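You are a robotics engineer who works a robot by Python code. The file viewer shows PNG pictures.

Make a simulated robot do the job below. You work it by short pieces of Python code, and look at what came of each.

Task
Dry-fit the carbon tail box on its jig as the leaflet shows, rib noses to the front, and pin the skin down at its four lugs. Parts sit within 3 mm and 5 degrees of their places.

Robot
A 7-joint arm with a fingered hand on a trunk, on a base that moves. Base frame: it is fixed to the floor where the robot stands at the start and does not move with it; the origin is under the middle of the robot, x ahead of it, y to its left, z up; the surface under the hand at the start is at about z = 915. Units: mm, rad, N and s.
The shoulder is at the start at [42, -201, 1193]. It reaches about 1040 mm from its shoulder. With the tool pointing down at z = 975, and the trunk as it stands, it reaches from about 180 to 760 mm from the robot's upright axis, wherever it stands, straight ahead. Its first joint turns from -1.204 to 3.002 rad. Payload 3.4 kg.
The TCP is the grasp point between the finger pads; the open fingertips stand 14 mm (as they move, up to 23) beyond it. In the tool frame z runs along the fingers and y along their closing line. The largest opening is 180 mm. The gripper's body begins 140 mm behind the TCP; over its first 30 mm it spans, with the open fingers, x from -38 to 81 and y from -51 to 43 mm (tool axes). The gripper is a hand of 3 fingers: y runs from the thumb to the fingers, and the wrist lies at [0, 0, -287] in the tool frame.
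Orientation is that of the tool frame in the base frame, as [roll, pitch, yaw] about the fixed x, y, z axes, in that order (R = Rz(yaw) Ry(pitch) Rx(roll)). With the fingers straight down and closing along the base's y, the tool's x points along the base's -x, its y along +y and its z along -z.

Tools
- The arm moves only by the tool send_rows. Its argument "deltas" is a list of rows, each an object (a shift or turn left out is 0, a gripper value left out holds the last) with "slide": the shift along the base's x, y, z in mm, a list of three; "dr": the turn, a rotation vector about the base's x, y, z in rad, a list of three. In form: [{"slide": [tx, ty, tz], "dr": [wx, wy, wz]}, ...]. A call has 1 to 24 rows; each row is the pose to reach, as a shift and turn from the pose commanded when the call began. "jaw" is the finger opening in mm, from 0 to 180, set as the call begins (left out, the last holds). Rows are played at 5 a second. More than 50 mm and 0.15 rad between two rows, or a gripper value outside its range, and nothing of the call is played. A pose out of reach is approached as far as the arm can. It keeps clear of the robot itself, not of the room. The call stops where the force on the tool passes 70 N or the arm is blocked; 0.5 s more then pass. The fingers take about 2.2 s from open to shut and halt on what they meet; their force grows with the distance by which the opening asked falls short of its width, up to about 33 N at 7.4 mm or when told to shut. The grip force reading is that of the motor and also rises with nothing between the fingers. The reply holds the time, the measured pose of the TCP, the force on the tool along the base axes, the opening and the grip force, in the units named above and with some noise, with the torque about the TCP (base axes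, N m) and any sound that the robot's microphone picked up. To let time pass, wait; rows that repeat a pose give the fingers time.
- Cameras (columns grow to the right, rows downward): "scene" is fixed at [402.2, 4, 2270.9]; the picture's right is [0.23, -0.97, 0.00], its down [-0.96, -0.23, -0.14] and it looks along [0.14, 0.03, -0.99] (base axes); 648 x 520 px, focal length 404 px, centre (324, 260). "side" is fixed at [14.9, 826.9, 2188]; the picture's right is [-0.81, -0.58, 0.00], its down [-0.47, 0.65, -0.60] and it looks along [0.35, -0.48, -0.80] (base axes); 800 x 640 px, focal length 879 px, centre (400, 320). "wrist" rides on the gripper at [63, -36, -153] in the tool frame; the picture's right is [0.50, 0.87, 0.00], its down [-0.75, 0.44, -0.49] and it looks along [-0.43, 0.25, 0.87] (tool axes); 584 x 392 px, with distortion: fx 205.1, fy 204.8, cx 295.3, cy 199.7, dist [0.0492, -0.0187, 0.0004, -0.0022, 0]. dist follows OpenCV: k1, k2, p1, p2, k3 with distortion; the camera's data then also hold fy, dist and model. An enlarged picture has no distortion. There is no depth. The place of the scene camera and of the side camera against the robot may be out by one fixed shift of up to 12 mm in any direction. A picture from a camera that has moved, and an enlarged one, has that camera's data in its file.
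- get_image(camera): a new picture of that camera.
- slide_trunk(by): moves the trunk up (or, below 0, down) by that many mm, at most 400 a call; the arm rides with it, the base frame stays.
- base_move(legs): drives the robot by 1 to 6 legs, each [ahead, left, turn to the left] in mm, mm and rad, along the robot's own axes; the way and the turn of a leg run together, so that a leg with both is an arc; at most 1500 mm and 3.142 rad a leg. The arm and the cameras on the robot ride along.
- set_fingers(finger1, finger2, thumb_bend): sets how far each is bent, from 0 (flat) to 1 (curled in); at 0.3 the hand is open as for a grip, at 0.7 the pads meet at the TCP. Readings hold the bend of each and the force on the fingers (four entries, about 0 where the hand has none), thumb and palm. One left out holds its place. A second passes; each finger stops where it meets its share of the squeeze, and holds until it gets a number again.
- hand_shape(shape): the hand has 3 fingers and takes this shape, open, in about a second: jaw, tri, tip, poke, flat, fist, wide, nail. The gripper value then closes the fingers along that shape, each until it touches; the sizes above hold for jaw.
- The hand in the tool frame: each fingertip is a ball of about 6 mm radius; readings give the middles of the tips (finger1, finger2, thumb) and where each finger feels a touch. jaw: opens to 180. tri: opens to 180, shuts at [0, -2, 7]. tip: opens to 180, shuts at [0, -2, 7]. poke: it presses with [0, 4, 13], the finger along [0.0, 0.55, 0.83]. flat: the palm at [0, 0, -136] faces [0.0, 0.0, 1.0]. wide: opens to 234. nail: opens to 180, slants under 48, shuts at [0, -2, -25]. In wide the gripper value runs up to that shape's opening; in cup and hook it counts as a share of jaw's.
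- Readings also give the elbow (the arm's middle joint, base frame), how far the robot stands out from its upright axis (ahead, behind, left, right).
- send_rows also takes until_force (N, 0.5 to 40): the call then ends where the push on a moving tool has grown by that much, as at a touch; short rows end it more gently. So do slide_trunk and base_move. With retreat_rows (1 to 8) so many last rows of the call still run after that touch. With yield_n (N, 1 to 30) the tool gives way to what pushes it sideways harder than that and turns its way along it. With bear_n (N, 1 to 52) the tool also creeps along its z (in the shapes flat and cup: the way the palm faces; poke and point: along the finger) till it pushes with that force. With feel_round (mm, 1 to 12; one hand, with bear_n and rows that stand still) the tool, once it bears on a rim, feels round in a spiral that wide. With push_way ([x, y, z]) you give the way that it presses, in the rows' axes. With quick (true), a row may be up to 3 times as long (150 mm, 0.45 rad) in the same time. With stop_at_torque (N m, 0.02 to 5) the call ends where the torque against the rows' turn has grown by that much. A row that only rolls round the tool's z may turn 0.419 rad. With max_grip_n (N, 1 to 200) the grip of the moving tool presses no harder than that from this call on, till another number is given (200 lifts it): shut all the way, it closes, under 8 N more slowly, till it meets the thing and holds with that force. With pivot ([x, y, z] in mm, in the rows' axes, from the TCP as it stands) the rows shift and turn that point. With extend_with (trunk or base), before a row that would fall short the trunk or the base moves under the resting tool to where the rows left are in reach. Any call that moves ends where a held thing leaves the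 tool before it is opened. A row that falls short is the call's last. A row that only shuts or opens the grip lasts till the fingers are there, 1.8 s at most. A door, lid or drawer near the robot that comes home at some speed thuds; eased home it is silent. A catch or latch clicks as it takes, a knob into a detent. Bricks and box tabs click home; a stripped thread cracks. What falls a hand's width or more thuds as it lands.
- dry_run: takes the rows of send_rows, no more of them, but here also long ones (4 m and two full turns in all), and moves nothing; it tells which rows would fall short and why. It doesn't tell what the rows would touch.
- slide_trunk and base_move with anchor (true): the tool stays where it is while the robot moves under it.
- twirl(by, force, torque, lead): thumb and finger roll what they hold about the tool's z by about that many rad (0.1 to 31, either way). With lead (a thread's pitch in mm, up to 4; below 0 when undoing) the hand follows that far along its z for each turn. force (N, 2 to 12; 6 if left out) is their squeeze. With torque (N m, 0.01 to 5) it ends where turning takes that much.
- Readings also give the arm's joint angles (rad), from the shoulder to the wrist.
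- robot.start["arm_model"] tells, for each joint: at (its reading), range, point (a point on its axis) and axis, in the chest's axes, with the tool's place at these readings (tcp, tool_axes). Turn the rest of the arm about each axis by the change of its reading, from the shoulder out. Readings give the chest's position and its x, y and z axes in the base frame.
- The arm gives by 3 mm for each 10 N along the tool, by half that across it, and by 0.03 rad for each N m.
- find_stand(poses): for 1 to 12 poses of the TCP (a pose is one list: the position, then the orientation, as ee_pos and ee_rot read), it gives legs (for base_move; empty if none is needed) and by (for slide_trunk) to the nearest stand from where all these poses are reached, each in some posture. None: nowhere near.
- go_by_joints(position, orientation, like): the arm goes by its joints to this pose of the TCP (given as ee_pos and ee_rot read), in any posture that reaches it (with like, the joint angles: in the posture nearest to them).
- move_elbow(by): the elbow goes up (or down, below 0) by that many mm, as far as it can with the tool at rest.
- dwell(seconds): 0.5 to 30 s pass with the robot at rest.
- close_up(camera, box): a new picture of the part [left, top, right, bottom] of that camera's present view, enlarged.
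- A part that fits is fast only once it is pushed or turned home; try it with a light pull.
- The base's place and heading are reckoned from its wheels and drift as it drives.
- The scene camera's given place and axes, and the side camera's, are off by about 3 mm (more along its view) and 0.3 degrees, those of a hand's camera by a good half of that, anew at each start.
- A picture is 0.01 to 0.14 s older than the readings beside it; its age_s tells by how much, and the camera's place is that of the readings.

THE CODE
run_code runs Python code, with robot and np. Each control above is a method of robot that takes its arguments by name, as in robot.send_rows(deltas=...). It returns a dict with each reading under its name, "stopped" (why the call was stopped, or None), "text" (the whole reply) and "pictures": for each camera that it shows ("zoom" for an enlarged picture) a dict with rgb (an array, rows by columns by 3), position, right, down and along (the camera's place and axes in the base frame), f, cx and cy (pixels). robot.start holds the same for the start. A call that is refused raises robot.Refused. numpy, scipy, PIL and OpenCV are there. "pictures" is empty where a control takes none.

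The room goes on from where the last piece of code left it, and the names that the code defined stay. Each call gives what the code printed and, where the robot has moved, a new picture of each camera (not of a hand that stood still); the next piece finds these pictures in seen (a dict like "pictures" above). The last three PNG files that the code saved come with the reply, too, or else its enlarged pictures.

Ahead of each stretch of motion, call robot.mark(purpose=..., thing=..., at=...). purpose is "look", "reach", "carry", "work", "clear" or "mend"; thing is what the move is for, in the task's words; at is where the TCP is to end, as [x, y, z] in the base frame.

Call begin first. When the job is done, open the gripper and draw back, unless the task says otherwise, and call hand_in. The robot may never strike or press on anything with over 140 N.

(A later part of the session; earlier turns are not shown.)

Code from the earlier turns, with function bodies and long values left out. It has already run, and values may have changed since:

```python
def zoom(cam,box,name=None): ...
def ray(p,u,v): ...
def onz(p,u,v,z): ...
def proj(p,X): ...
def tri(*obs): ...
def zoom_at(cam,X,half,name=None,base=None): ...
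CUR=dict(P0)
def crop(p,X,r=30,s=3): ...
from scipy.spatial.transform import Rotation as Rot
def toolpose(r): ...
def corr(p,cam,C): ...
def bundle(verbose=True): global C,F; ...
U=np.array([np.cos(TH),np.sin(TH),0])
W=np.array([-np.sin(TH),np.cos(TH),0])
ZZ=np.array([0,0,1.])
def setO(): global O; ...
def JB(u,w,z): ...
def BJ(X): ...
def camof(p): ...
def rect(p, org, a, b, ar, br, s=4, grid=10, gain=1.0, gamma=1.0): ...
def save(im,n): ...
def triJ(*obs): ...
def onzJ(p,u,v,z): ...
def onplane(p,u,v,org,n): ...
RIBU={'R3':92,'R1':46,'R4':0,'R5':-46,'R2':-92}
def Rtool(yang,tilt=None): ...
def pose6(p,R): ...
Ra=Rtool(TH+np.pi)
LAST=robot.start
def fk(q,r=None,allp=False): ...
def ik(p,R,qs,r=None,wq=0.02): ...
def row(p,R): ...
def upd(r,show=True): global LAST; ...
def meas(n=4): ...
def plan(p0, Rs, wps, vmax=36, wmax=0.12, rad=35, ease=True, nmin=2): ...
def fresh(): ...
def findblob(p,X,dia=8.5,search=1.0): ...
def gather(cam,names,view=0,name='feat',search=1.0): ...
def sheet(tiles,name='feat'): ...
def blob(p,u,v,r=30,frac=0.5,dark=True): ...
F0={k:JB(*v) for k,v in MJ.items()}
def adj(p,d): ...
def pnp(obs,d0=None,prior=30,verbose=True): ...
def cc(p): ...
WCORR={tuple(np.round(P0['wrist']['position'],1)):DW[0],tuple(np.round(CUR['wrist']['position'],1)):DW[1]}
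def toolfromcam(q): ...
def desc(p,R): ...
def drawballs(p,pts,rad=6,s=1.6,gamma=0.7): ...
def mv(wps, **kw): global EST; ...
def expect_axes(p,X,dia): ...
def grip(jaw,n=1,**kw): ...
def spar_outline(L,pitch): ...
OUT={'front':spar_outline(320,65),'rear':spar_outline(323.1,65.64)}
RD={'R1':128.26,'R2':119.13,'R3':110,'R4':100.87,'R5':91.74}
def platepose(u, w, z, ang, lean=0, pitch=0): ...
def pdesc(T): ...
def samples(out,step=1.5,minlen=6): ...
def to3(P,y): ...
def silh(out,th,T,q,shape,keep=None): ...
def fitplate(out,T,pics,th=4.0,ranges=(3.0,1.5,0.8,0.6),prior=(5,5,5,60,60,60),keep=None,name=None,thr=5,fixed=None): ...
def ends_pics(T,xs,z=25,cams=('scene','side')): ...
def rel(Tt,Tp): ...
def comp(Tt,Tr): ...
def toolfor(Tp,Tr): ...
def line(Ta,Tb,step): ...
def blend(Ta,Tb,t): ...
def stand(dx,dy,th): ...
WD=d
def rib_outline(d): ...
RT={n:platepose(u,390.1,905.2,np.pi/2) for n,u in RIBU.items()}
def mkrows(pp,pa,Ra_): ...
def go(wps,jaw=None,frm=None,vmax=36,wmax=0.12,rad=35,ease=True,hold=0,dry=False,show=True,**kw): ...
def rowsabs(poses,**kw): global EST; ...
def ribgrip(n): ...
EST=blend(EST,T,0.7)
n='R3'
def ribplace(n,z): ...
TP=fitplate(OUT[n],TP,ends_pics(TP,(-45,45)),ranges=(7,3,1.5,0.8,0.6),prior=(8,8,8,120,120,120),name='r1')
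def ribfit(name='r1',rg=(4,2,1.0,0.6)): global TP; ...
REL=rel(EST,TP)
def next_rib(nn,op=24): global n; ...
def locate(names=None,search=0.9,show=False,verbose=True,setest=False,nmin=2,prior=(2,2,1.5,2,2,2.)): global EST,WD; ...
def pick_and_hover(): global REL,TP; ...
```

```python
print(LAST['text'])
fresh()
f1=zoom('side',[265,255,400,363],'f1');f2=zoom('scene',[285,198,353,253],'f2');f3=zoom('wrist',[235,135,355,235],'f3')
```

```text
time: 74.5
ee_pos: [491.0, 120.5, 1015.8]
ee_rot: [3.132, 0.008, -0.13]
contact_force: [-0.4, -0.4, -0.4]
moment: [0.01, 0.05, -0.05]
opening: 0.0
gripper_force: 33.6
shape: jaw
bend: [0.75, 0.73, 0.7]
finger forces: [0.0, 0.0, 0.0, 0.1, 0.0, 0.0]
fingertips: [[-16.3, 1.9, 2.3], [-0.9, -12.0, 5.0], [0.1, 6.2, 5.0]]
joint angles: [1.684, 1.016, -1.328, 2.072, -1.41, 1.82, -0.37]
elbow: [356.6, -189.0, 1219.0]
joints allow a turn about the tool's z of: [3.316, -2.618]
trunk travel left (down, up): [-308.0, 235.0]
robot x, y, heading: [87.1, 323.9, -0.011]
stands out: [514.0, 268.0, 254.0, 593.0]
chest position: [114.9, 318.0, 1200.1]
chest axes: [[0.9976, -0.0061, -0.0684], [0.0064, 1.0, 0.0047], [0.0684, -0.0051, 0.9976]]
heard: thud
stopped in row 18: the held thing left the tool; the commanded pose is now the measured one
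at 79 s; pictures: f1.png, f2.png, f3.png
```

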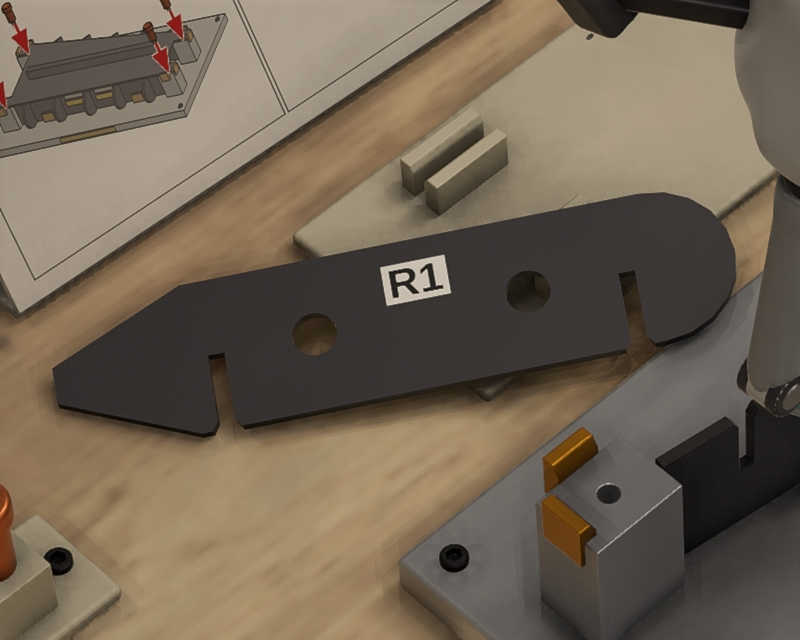

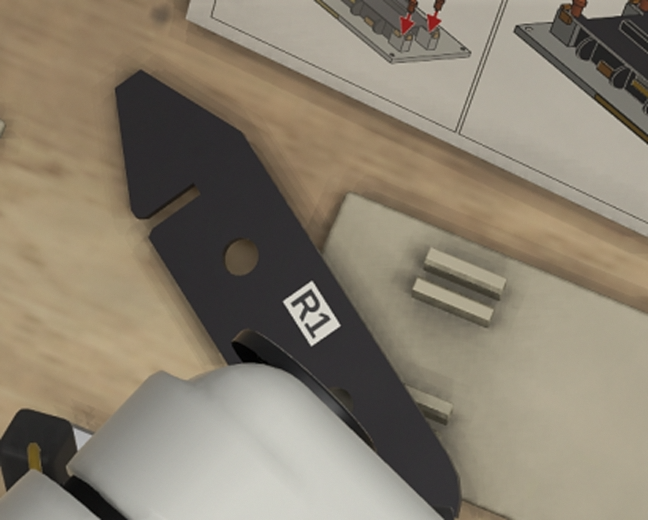

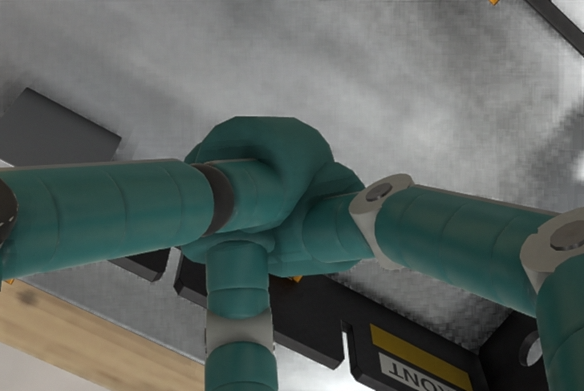

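```python
robot.mark(purpose='mend',thing='rib R1',at=[float(v) for v in EST[0]])
r=grip(70)
fresh()
f1=zoom('side',[265,255,400,363]);f2=zoom('scene',[285,198,353,253])
pa=triJ((f2,241,257),(f1,315,334));pb=triJ((f2,311,313),(f1,416,279));pc=triJ((f2,141,70),(f1,53,369));pd=triJ((f2,150,238),(f1,245,425));pe=triJ((f2,244,133),(f1,180,285))
print(pa,pb,pc,pd,pe)
h=RD['R1']/2
mod=np.array([[-33.3,25],[0,36],[-h-50.4,31],[-h+4.6,0],[-h-8,50]])
src=to3(mod,-2.0);dst=np.array([JB(*x[0]) for x in(pa,pb,pc,pd,pe)])
for sg in(-2,2):
    src=to3(mod,sg);Rk,_=Rot.align_vectors(dst-dst.mean(0),src-src.mean(0));Rk=Rk.as_matrix()
    if (Rk[:,1]*sg)[2]>0: T1R=(dst.mean(0)-Rk@src.mean(0),Rk);print('upper face y=',sg,_)
T1R=fitplate(OUT['R1'],T1R,[f1,f2],ranges=(3,1.5,0.8,0.6),prior=(5,5,5,100,100,100),name='r1')
print('axes in J',np.c_[U,W,ZZ].T@T1R[1])
for nm,pt in(('tail',(-h-50,25)),('nose',(h+34,25)),('top mid',(0,50)),('bot mid',(0,0)),('top tail',(-h-8,50)),('top nose',(h+6,50)),('bot tail',(-h-8,0)),('bot nose',(h+6,0))):
    print(nm,BJ(T1R[0]+T1R[1]@[pt[0],0,pt[1]]))
```

```text
t 79.7 stop None | tcpJ [   3.2   136.15 1015.9 ] yawJ -88.43 tilt(u,w) mrad [-7.74 -9.81] | F [0.7, 0.5, 0.0] M [0.01, 0.0, 0.05] | open 69.9 gf 0.2
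tips [[35.8, 20.3, 7.4], [-35.9, 20.7, 6.7], [0.4, -41.2, 6.7]] ff [0.0, 0.0, 0.0, 0.0, 0.0, 0.0]
[]
(array([204.77, 174.61, 912.61]), [0.1, 0.1]) (array([193.81, 142.23, 920.55]), [0.11, 0.11]) (array([256.6 , 236.88, 905.03]), [0.02, 0.02]) (array([199.99, 208.98, 903.36]), [0.2, 0.2]) (array([247.58, 191.66, 913.83]), [0.26, 0.26])
upper face y= -2 1.4461527465154147
J [165.33 161.58 909.32] ang -126.02  lean -74.23 pitch -6.57 deg n [242, 257] med 0.28 sd [0.08 0.23 0.06 5.13 0.86 2.3 ]
axes in J [[-0.58  0.14  0.8 ]
 [-0.8  -0.24 -0.55]
 [ 0.11 -0.96  0.25]]
tail [252.01 239.61 902.42]
nose [128.    69.06 926.72]
top mid [205.34 134.24 921.64]
bot mid [165.33 161.58 909.32]
top tail [247.48 192.19 913.39]
top nose [164.37  77.89 929.67]
bot tail [207.47 219.53 901.07]
bot nose [124.36 105.23 917.35]
at 80 s; pictures: scene, wrist, side, r1.png
```

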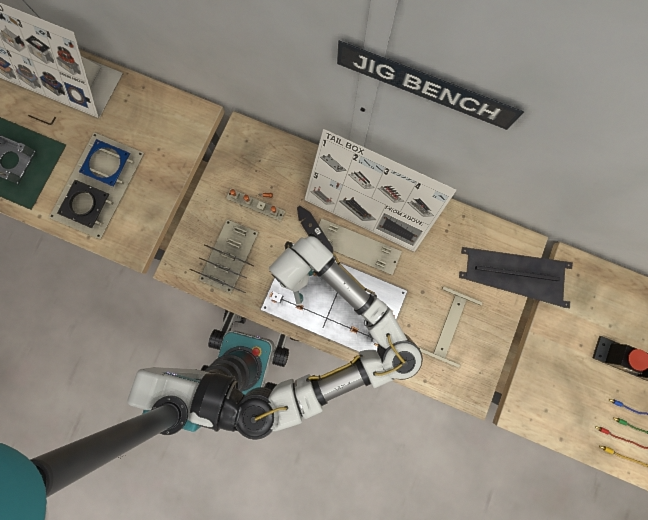

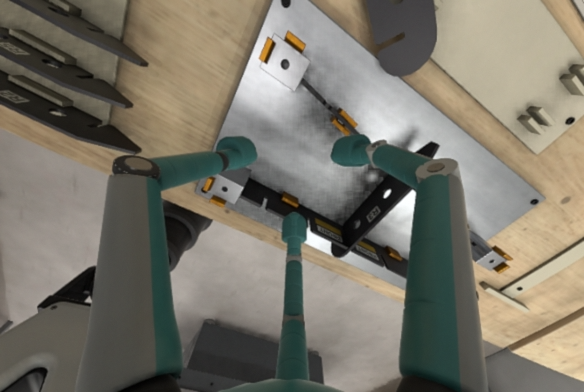

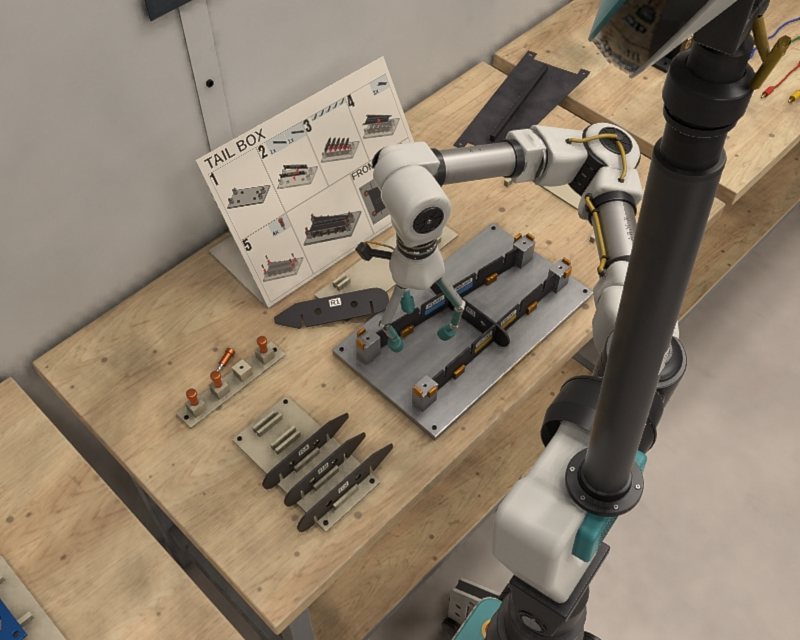

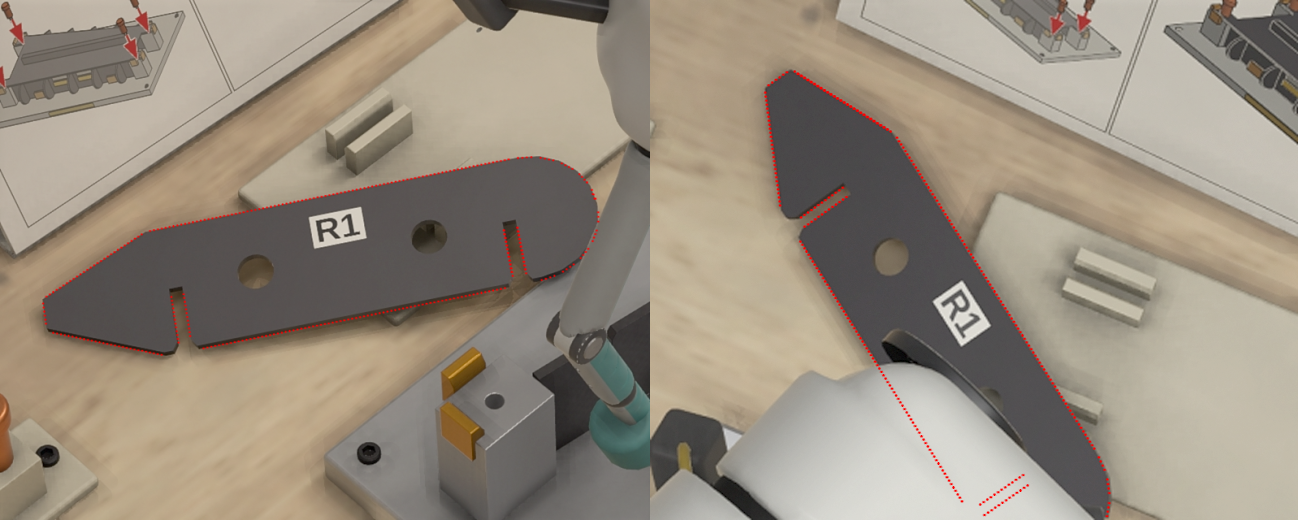

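```python
T=locate(setest=False)
if T is not None: EST=blend(EST,T,0.8)
n='R4'
def ribgrip(n): return JB(RIBU[n]-3.2,386.0,949.0),Ra
Tg=ribgrip(n)
robot.mark(purpose='reach',thing='rib '+n,at=[float(v) for v in Tg[0]])
r=mv([(Tg[0]+[0,0,70],Ra),Tg],rad=28,vmax=38,wmax=0.13,jaw=24)
T=locate()
zoom('wrist',[215,110,375,240],'r2');
```

```text
d [-1.39 -9.05 -0.2  -1.47  1.65 -4.92] sd [0.32 0.28 0.29 0.79 1.05 0.48] 
  res {'jsFL': (0.9, 1.3), 'jsRR': (0.5, 0.7), 'pFL': (-0.3, -0.9), 'pRL': (-0.8, -0.4), 'pRR': (0.0, -0.5), 'stB': (0.0, -0.1), 'srR': (-0.3, 0.6)}
est   J [   3.    127.13 1015.5 ] yaw -89.30 tilt [-6.86 -5.19]
read  J [   3.2   136.15 1015.9 ] yaw -88.43 tilt [-7.74 -9.81]
pnp   J [   3.31  129.05 1015.88] yaw -88.69 tilt [ -8.04 -10.79]
t 83.6 stop None | tcpJ [ -4.99 394.05 951.1 ] yawJ -179.19 tilt(u,w) mrad [-7.63  2.89] | F [-0.3, -0.1, 0.0] M [0.02, 0.04, 0.01] | open 23.8 gf 0.0
d [-2.9  -7.17 -0.27 -0.32  1.77 -5.64] sd [0.55 0.49 0.77 1.93 1.97 1.77] 
  res {'rrRL': (-0.2, 0.0), 'rrRR': (0.5, 0.2)}
est   J [ -3.2 386.  949. ] yaw -180.00 tilt [0. 0.]
read  J [ -4.99 394.05 951.1 ] yaw -179.19 tilt [-7.63  2.89]
pnp   J [ -3.81 386.91 949.05] yaw -179.62 tilt [-7.88  0.64]
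at 84 s; pictures: scene, wrist, side, r2.png
```

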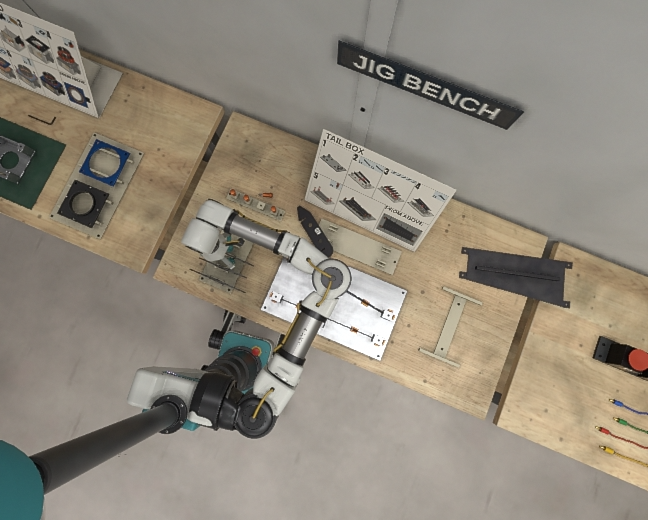

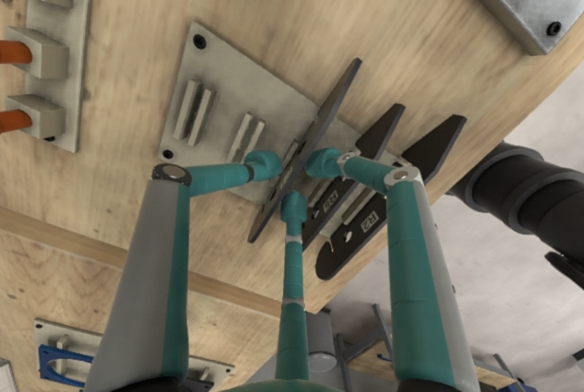

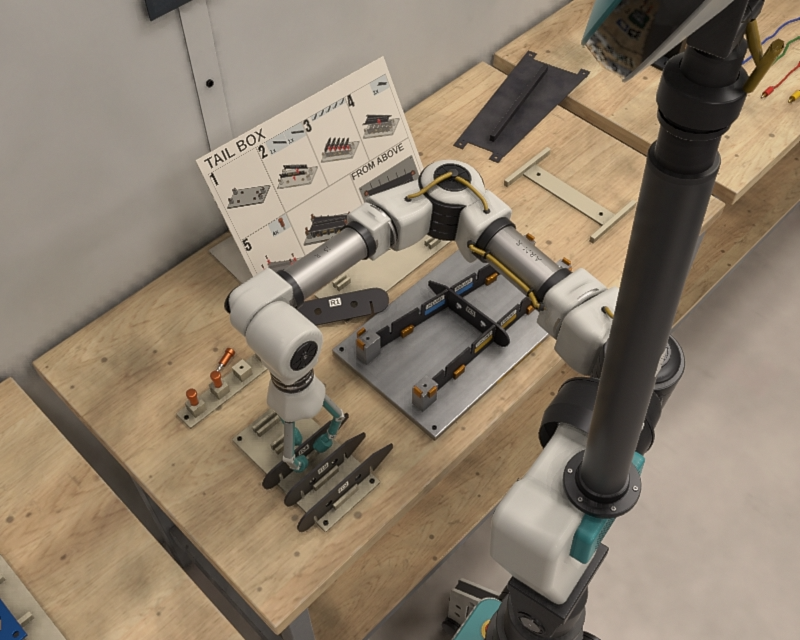

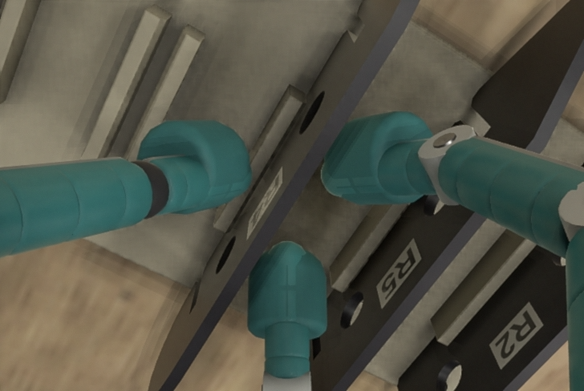

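```python
EST=blend(EST,T,0.7)
def gs(r): print('t',r['time'],'open',r['opening'],'gf',r['gripper_force'],'tips',r['fingertips'],'ff',r['finger forces'],'touch',r.get('touch'),'F',r['contact_force'])
r=robot.send_rows(deltas=[{'slide':[0,0,0]}],jaw=0,max_grip_n=18);upd(r,False);gs(r)
for i in range(3):
    r=robot.dwell(seconds=0.5);upd(r,False);gs(r)
```

```text
t 85.1 open 4.5 gf 17.6 tips [[2.4, 3.3, 7.0], [-3.7, 2.9, 6.0], [-0.4, -8.0, 6.2]] ff [0.0, 0.0, 0.0, 0.1, 17.3, 0.0] touch [None, None, [-0.6, -5.9, 6.0]] F [0.4, -1.0, 0.2]
t 85.6 open 4.5 gf 17.5 tips [[2.4, 3.3, 7.0], [-3.7, 2.9, 6.0], [-0.4, -8.0, 6.2]] ff [0.0, 0.0, 0.1, 0.0, 17.1, 0.0] touch [None, None, [-0.7, -5.8, 5.6]] F [0.6, -0.4, 0.1]
t 86.1 open 4.5 gf 17.4 tips [[2.4, 3.3, 7.0], [-3.7, 2.9, 6.0], [-0.4, -8.0, 6.2]] ff [0.0, 0.0, 0.1, 0.0, 17.1, 0.0] touch [None, None, [0.1, -5.3, 6.7]] F [0.3, -0.7, 0.2]
t 86.6 open 4.5 gf 17.8 tips [[2.4, 3.3, 7.0], [-3.7, 2.9, 6.0], [-0.4, -8.0, 6.2]] ff [0.0, 0.0, 0.0, 0.0, 17.1, 0.1] touch [None, None, [-0.3, -5.6, 6.1]] F [0.8, 1.5, 0.9]
at 87 s; pictures: scene, wrist, side
```

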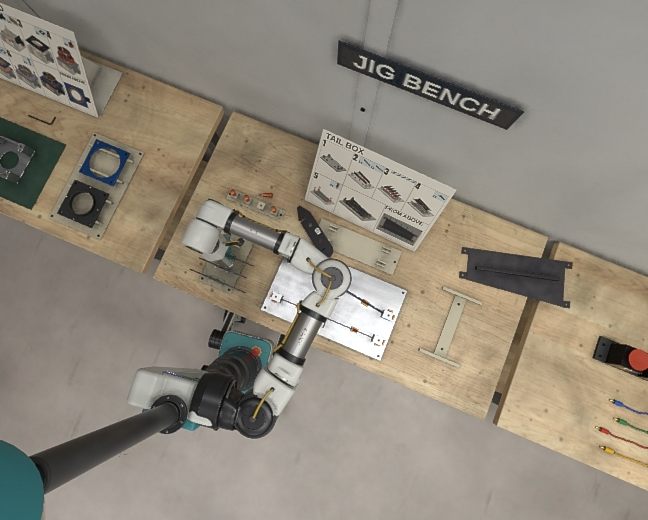

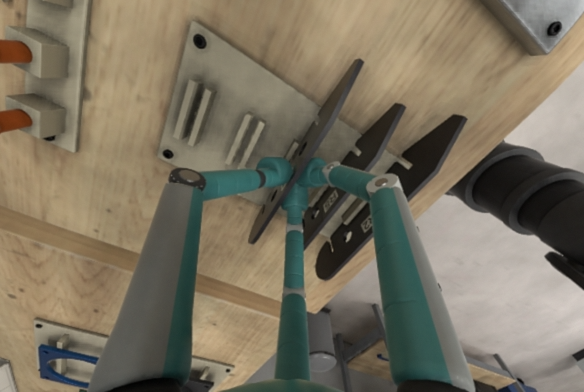

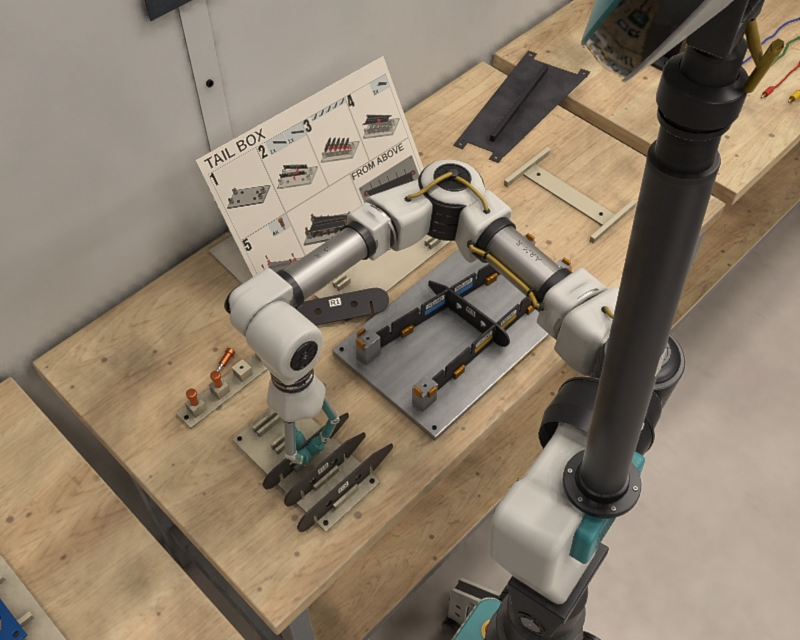

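```python
r=robot.send_rows(deltas=[{'slide':[0,0,0]}]*2,jaw=0,max_grip_n=10);upd(r,False);gs(r)
fresh()
TP=fitplate(OUT[n],RT[n],ends_pics(RT[n],(0,)),ranges=(2,1.0,0.6))
zoom('wrist',[235,125,355,225],'r2');
```

```text
t 87.5 open 3.8 gf 10.7 tips [[3.8, 2.6, 7.7], [-3.7, 2.9, 6.0], [0.2, -8.1, 6.9]] ff [0.1, 0.0, 0.0, 0.0, 11.4, 0.1] touch [None, None, [-0.1, -5.2, 7.6]] F [0.6, 0.4, -1.1]
J [ -0.13 389.79 905.52] ang 89.96  lean -0.89 pitch 0.58 deg n [107, 164] med 0.34 sd [0.28 0.27 0.57 2.33 6.03 2.51]
at 88 s; pictures: scene, wrist, side, r2.png
```

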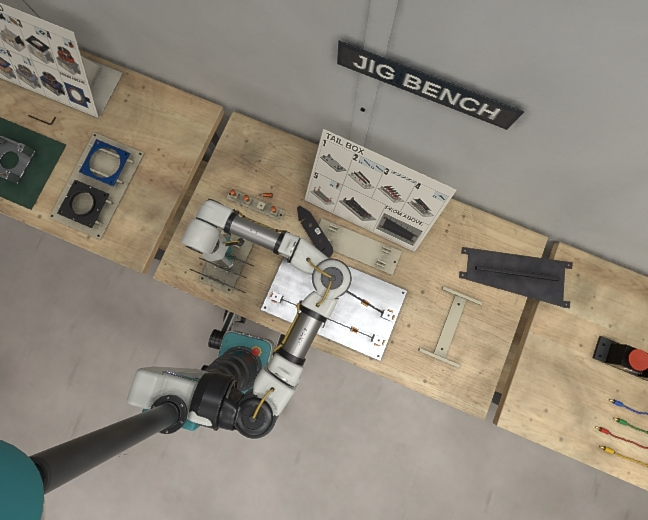

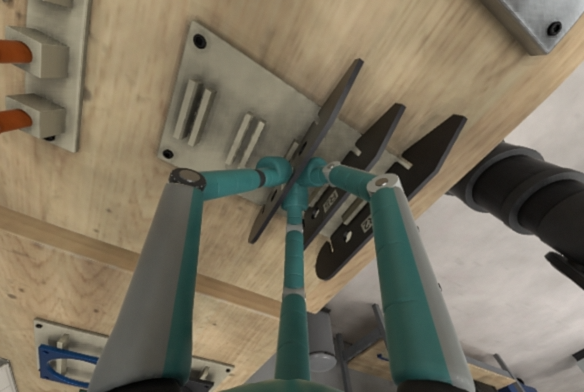

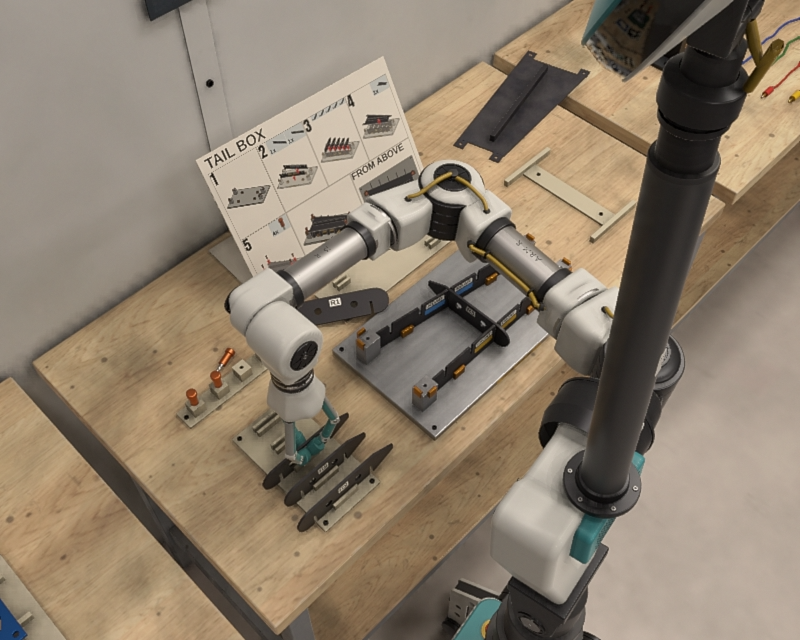

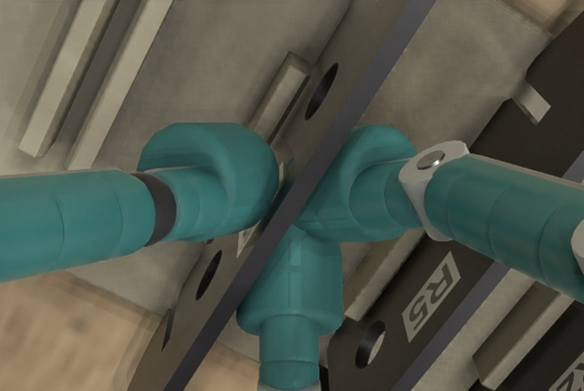

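```python
REL=rel(EST,TP)
robot.mark(purpose='carry',thing='rib '+n,at=[float(v) for v in toolfor(ribplace(n,914),REL)[0]])
r=mv([(EST[0]+[0,0,24],None)],vmax=10);gs(r)
ribfit(name='r1')
```

```text
t 89.0 stop None | tcpJ [ -3.85 394.53 972.8 ] yawJ -179.19 tilt(u,w) mrad [-7.63  2.89] | F [0.4, 0.1, -0.2] M [-0.02, 0.01, -0.01] | open 4.2 gf 9.8
t 89.0 open 4.2 gf 9.8 tips [[3.8, 2.6, 7.7], [-3.7, 2.9, 6.0], [0.2, -8.1, 6.9]] ff [0.0, 0.0, 0.1, 0.1, 10.3, 0.0] touch [None, None, [0.4, -5.7, 6.9]] F [0.4, 0.1, -0.2]
expect J [ -0.13 389.79 929.52] ang 89.96  lean -0.89 pitch 0.58 deg
J [  0.51 389.38 929.1 ] ang 90.03  lean -0.12 pitch 0.54 deg n [125, 124, 153, 158] med 0.24 sd [0.17 0.14 0.28 1.42 4.29 1.75]
at 89 s; pictures: scene, wrist, side, r1.png
```

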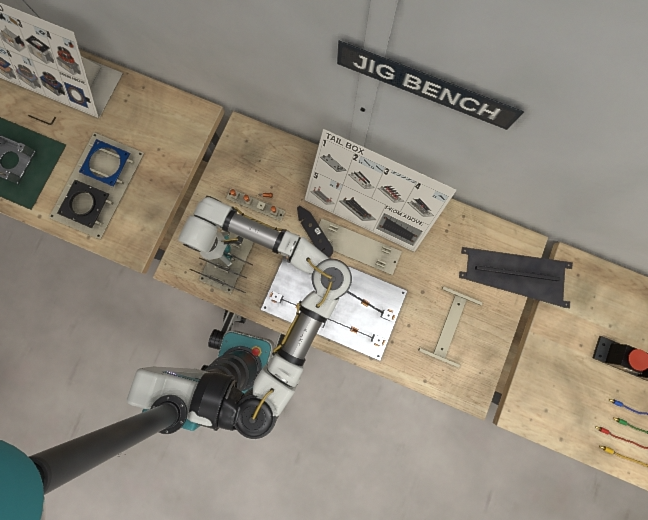

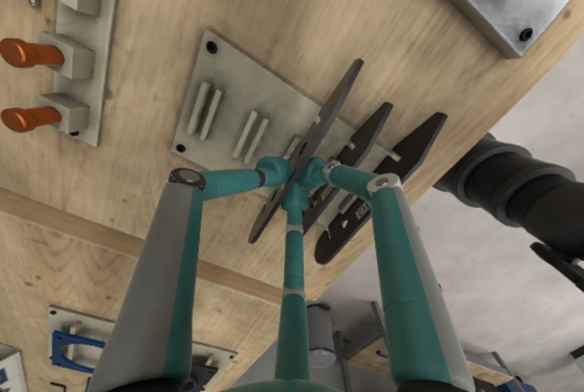

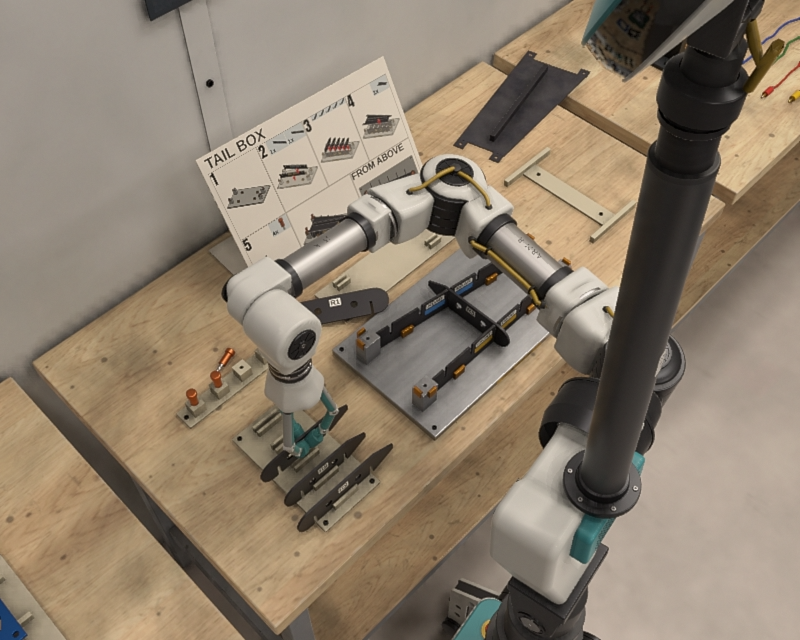

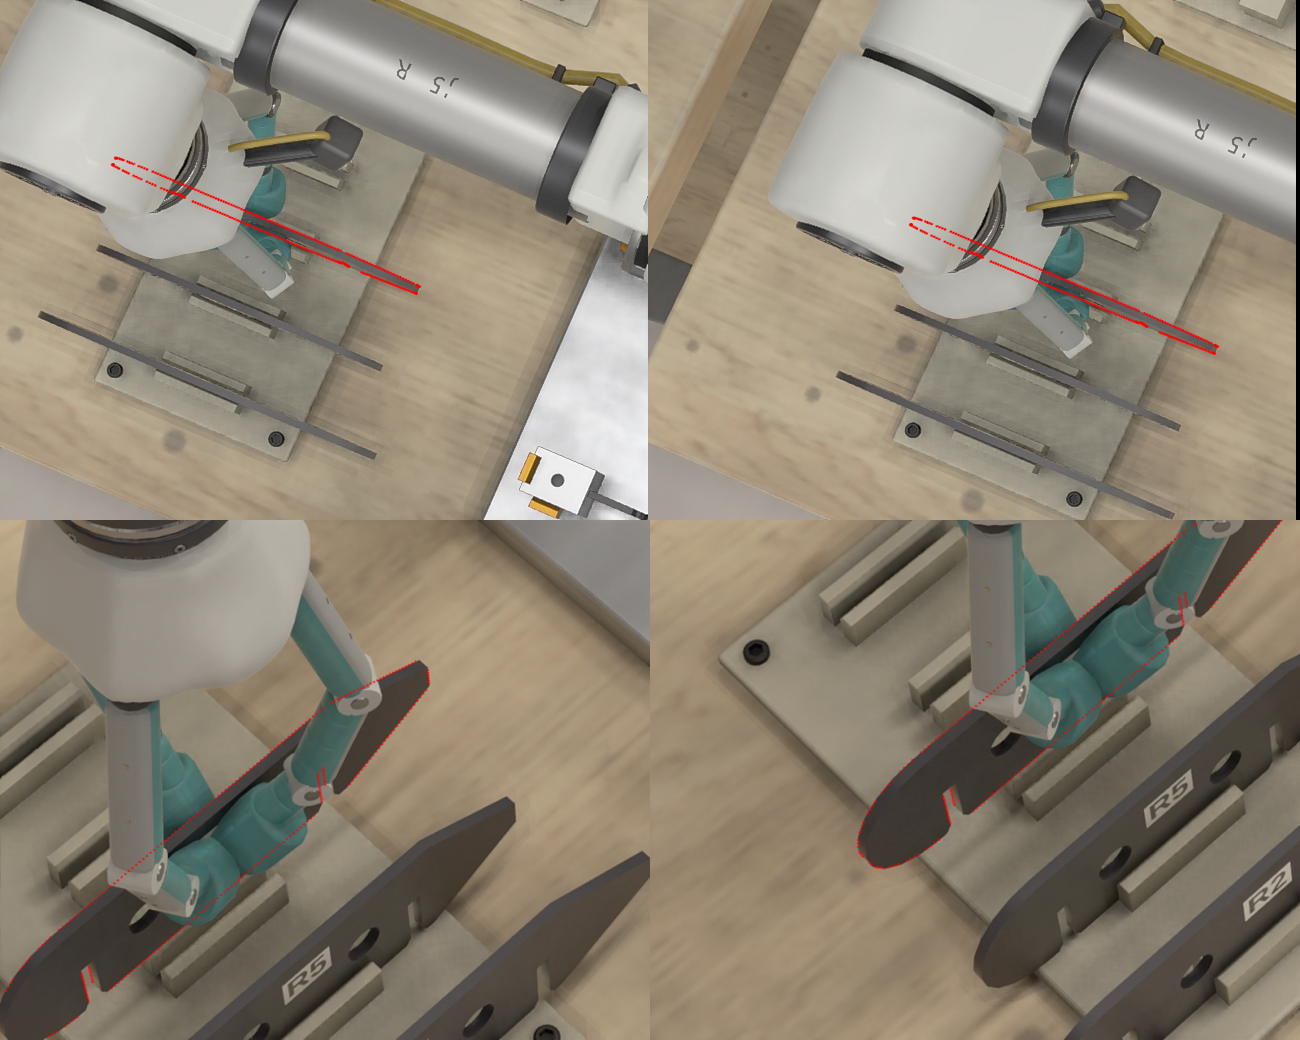

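```python
REL=rel(EST,TP)
Th=toolfor(ribplace(n,972),REL);print(desc(*Th))
r=mv([(EST[0]+[0,0,68],None),(Th[0]+[0,0,24],Th[1]),Th],rad=28,vmax=34,wmax=0.12);gs(r)
ribfit(rg=(7,3,1.5,0.8,0.6))
```

```text
J [ -11.41  -68.69 1015.91] yaw -89.64 tilt [-9.92 -7.65]
t 93.3 stop None | tcpJ [ -10.33  -62.01 1018.8 ] yawJ -89.70 tilt(u,w) mrad [-6.97 -6.63] | F [0.2, -0.2, -0.9] M [-0.02, 0.03, -0.01] | open 4.2 gf 10.2
t 93.3 open 4.2 gf 10.2 tips [[3.8, 2.6, 7.7], [-3.7, 2.9, 6.0], [-0.4, -8.5, 5.6]] ff [0.0, 0.1, 0.0, 0.0, 10.1, 0.0] touch [None, None, [-0.5, -5.1, 7.1]] F [0.2, -0.2, -0.9]
expect J [-14.57 -64.65 972.  ] ang -179.89  lean 0.00 pitch -0.00 deg
J [-15.17 -66.64 973.69] ang 179.54  lean 0.19 pitch 0.31 deg n [142, 135, 196, 199] med 0.26 sd [0.08 0.08 0.11 1.58 1.67 0.83]
at 93 s; pictures: scene, wrist, side, r1.png
```

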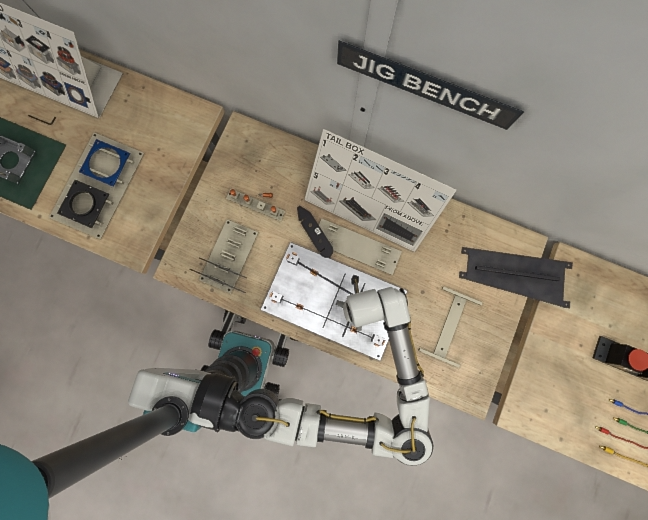

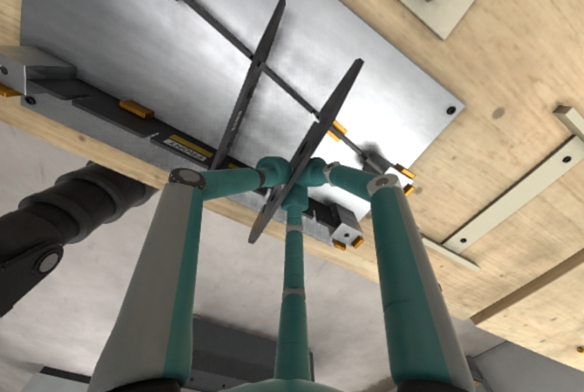

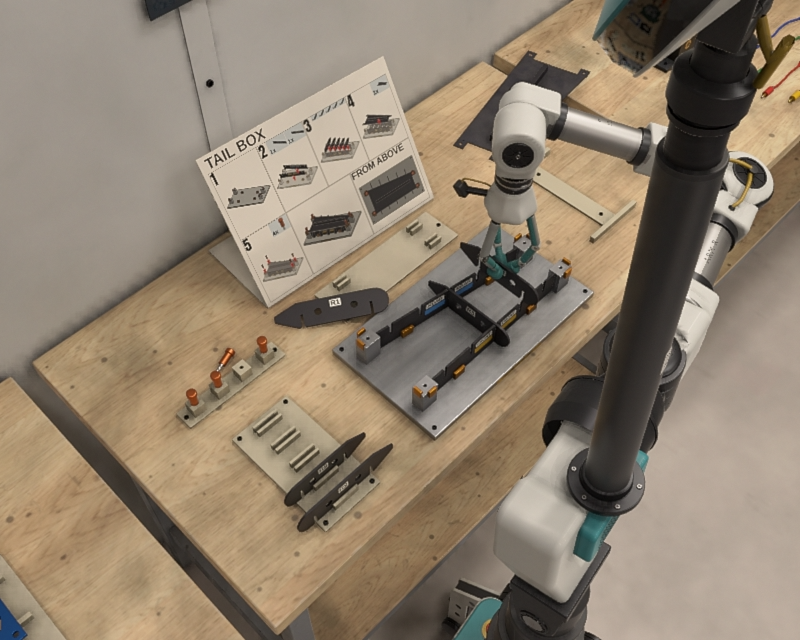

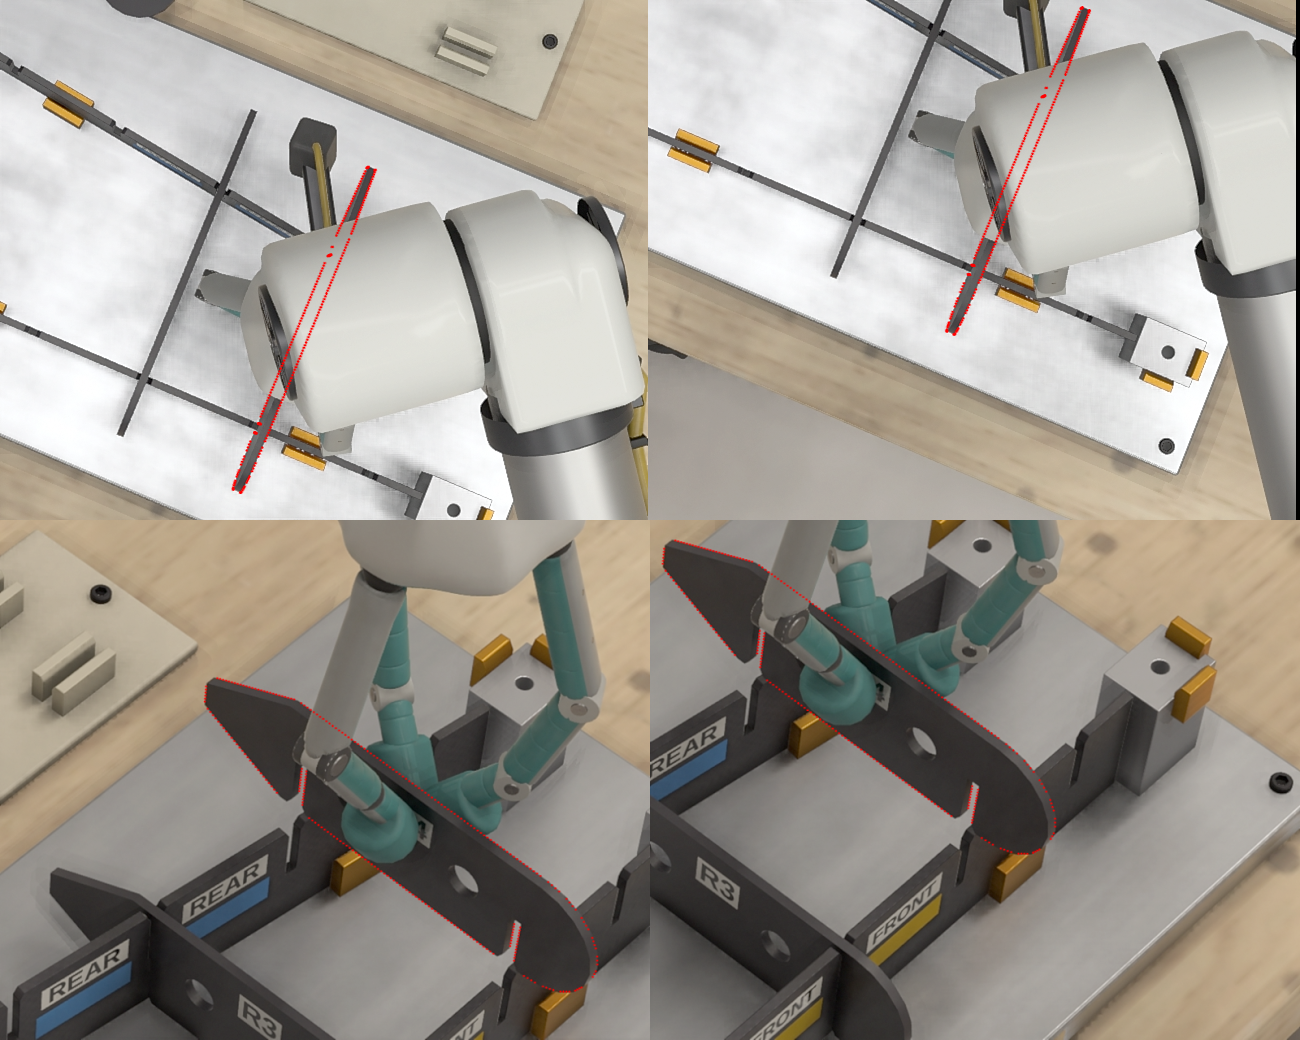

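```python
def insert_rib():
    global REL
    REL=rel(EST,TP)
    T1=toolfor(ribplace(n,967),REL);T2=toolfor(ribplace(n,943),REL)
    r=rowsabs(line(EST,T1,3.5)+line(T1,T2,4.8),until_force=3)
    ribfit(name=None)
    e=rel(ribplace(n,943),TP);ang=np.degrees(Rot.from_matrix(e[1]).magnitude())
    if r['stopped'] or np.abs(e[0][:2]).max()>1.3 or abs(e[0][2])>2 or ang>1.5:
        print('not in line',e[0],ang);ribfit();return False
    REL=blend(REL,rel(EST,TP),0.5)
    T1=toolfor(ribplace(n,940),REL);T2=toolfor(ribplace(n,912.5),REL)
    r=rowsabs([T1]+line(T1,T2,4.5),until_force=6);gs(r)
    ribfit();return True
insert_rib()
```

```text
t 95.5 stop None | tcpJ [ -9.02 -60.69 986.1 ] yawJ -88.73 tilt(u,w) mrad [-12.05   2.32] | F [-0.2, 0.2, -0.3] M [-0.02, 0.07, 0.03] | open 4.2 gf 10.3
expect J [-14.57 -64.65 943.  ] ang -179.89  lean 0.00 pitch -0.00 deg
J [-14.24 -63.79 941.59] ang -179.44  lean -0.23 pitch -0.63 deg n [138, 139, 171, 174] med 0.24 sd [0.11 0.08 0.12 1.62 1.66 0.85]
t 97.6 stop None | tcpJ [-10.3  -60.29 958.5 ] yawJ -89.07 tilt(u,w) mrad [-7.89 -6.72] | F [-0.8, -1.4, 3.0] M [0.0, 0.01, -0.01] | open 4.6 gf 9.5
t 97.6 open 4.6 gf 9.5 tips [[3.8, 2.6, 7.7], [-3.7, 2.9, 6.0], [-0.4, -8.5, 5.6]] ff [0.0, 0.1, 0.0, 0.0, 10.6, 0.0] touch [None, None, [-0.4, -5.0, 6.2]] F [-0.8, -1.4, 3.0]
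expect J [-14.57 -64.65 912.5 ] ang -179.89  lean 0.00 pitch -0.00 deg
J [-15.16 -64.46 914.46] ang 179.86  lean 0.52 pitch -0.03 deg n [128, 131, 156, 158] med 0.28 sd [0.09 0.08 0.13 1.85 1.87 0.84]
at 98 s; pictures: scene, wrist, side, r1.png
```

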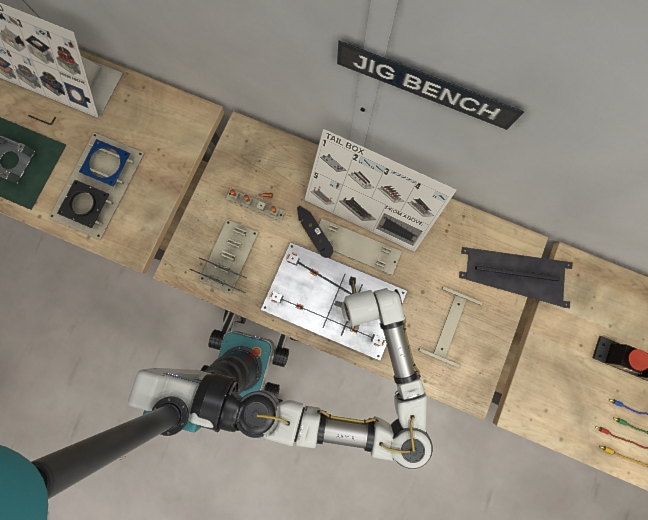

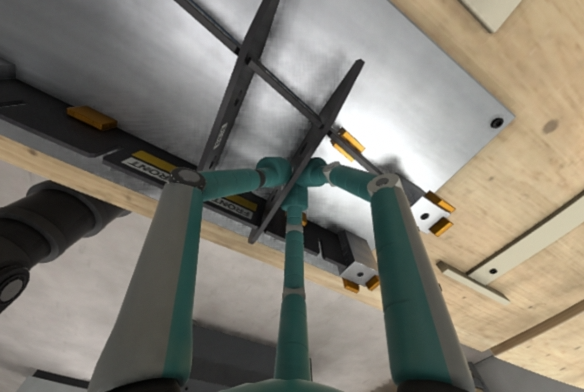

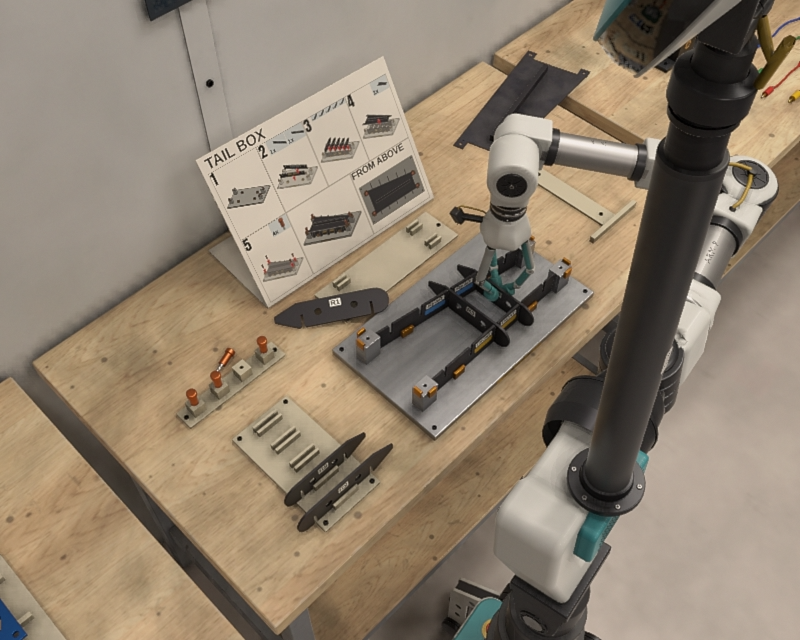

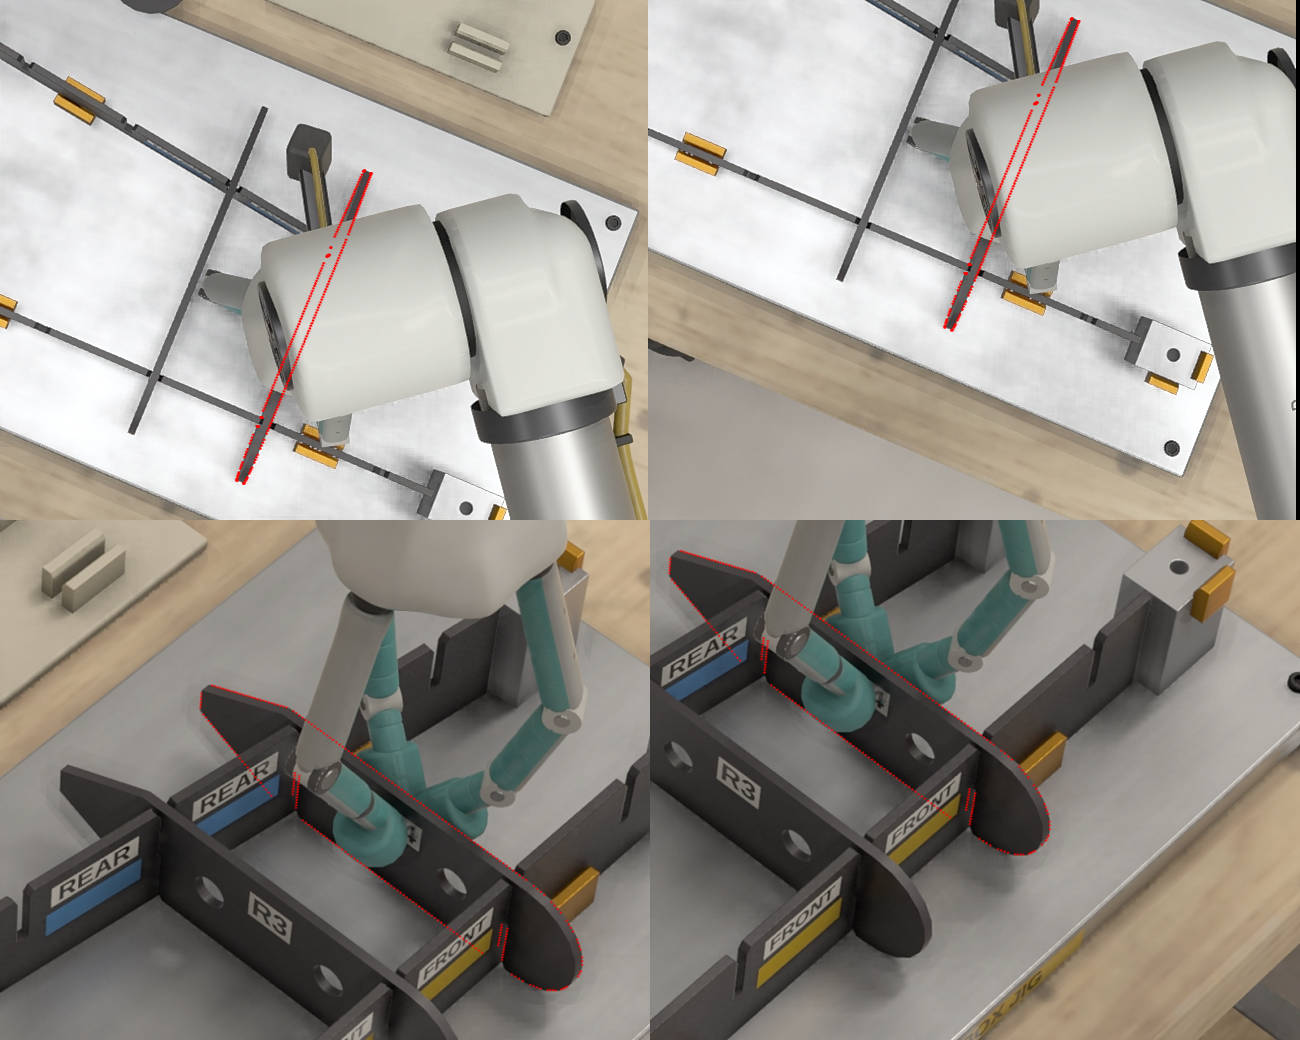

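```python
T=next_rib('R5')
def close_rib():
    global EST,TP,REL
    if T is not None: EST=blend(EST,T,0.7)
    r=robot.send_rows(deltas=[{'slide':[0,0,0]}]*2,jaw=0,max_grip_n=10);upd(r,False);gs(r)
    if r['finger forces'][4]<7:
        r=robot.dwell(seconds=0.6);upd(r,False);gs(r)
    fresh()
    TP=fitplate(OUT[n],RT[n],ends_pics(RT[n],(0,)),ranges=(2,1.0,0.6))
    REL=rel(EST,TP)
    zoom('wrist',[235,125,355,225],'r2')
if T is not None and abs(BJ(T[0])[0]-(RIBU[n]-3.2))<2: close_rib()
```

```text
t 98.8 stop None | tcpJ [-10.1  -60.26 956.3 ] yawJ -89.07 tilt(u,w) mrad [-9.91 -5.75] | F [-0.1, -0.3, 1.0] M [-0.01, 0.0, 0.0] | open 24.7 gf 0.0
tips [[14.7, 10.1, 7.1], [-15.3, 8.8, 7.5], [0.7, -18.3, 7.3]] ff [0.1, 0.0, 0.1, 0.0, 0.0, 0.0]
[]
t 102.9 stop None | tcpJ [-51.08 393.53 951.9 ] yawJ -179.65 tilt(u,w) mrad [ 0.61 -3.  ] | F [0.0, 1.1, 0.1] M [0.02, -0.01, -0.02] | open 25.0 gf 0.0
locate: too few marks ['rrRL']
at 103 s; pictures: scene, wrist, side, 587_zoom.png, 588_zoom.png, 589_zoom.png
```

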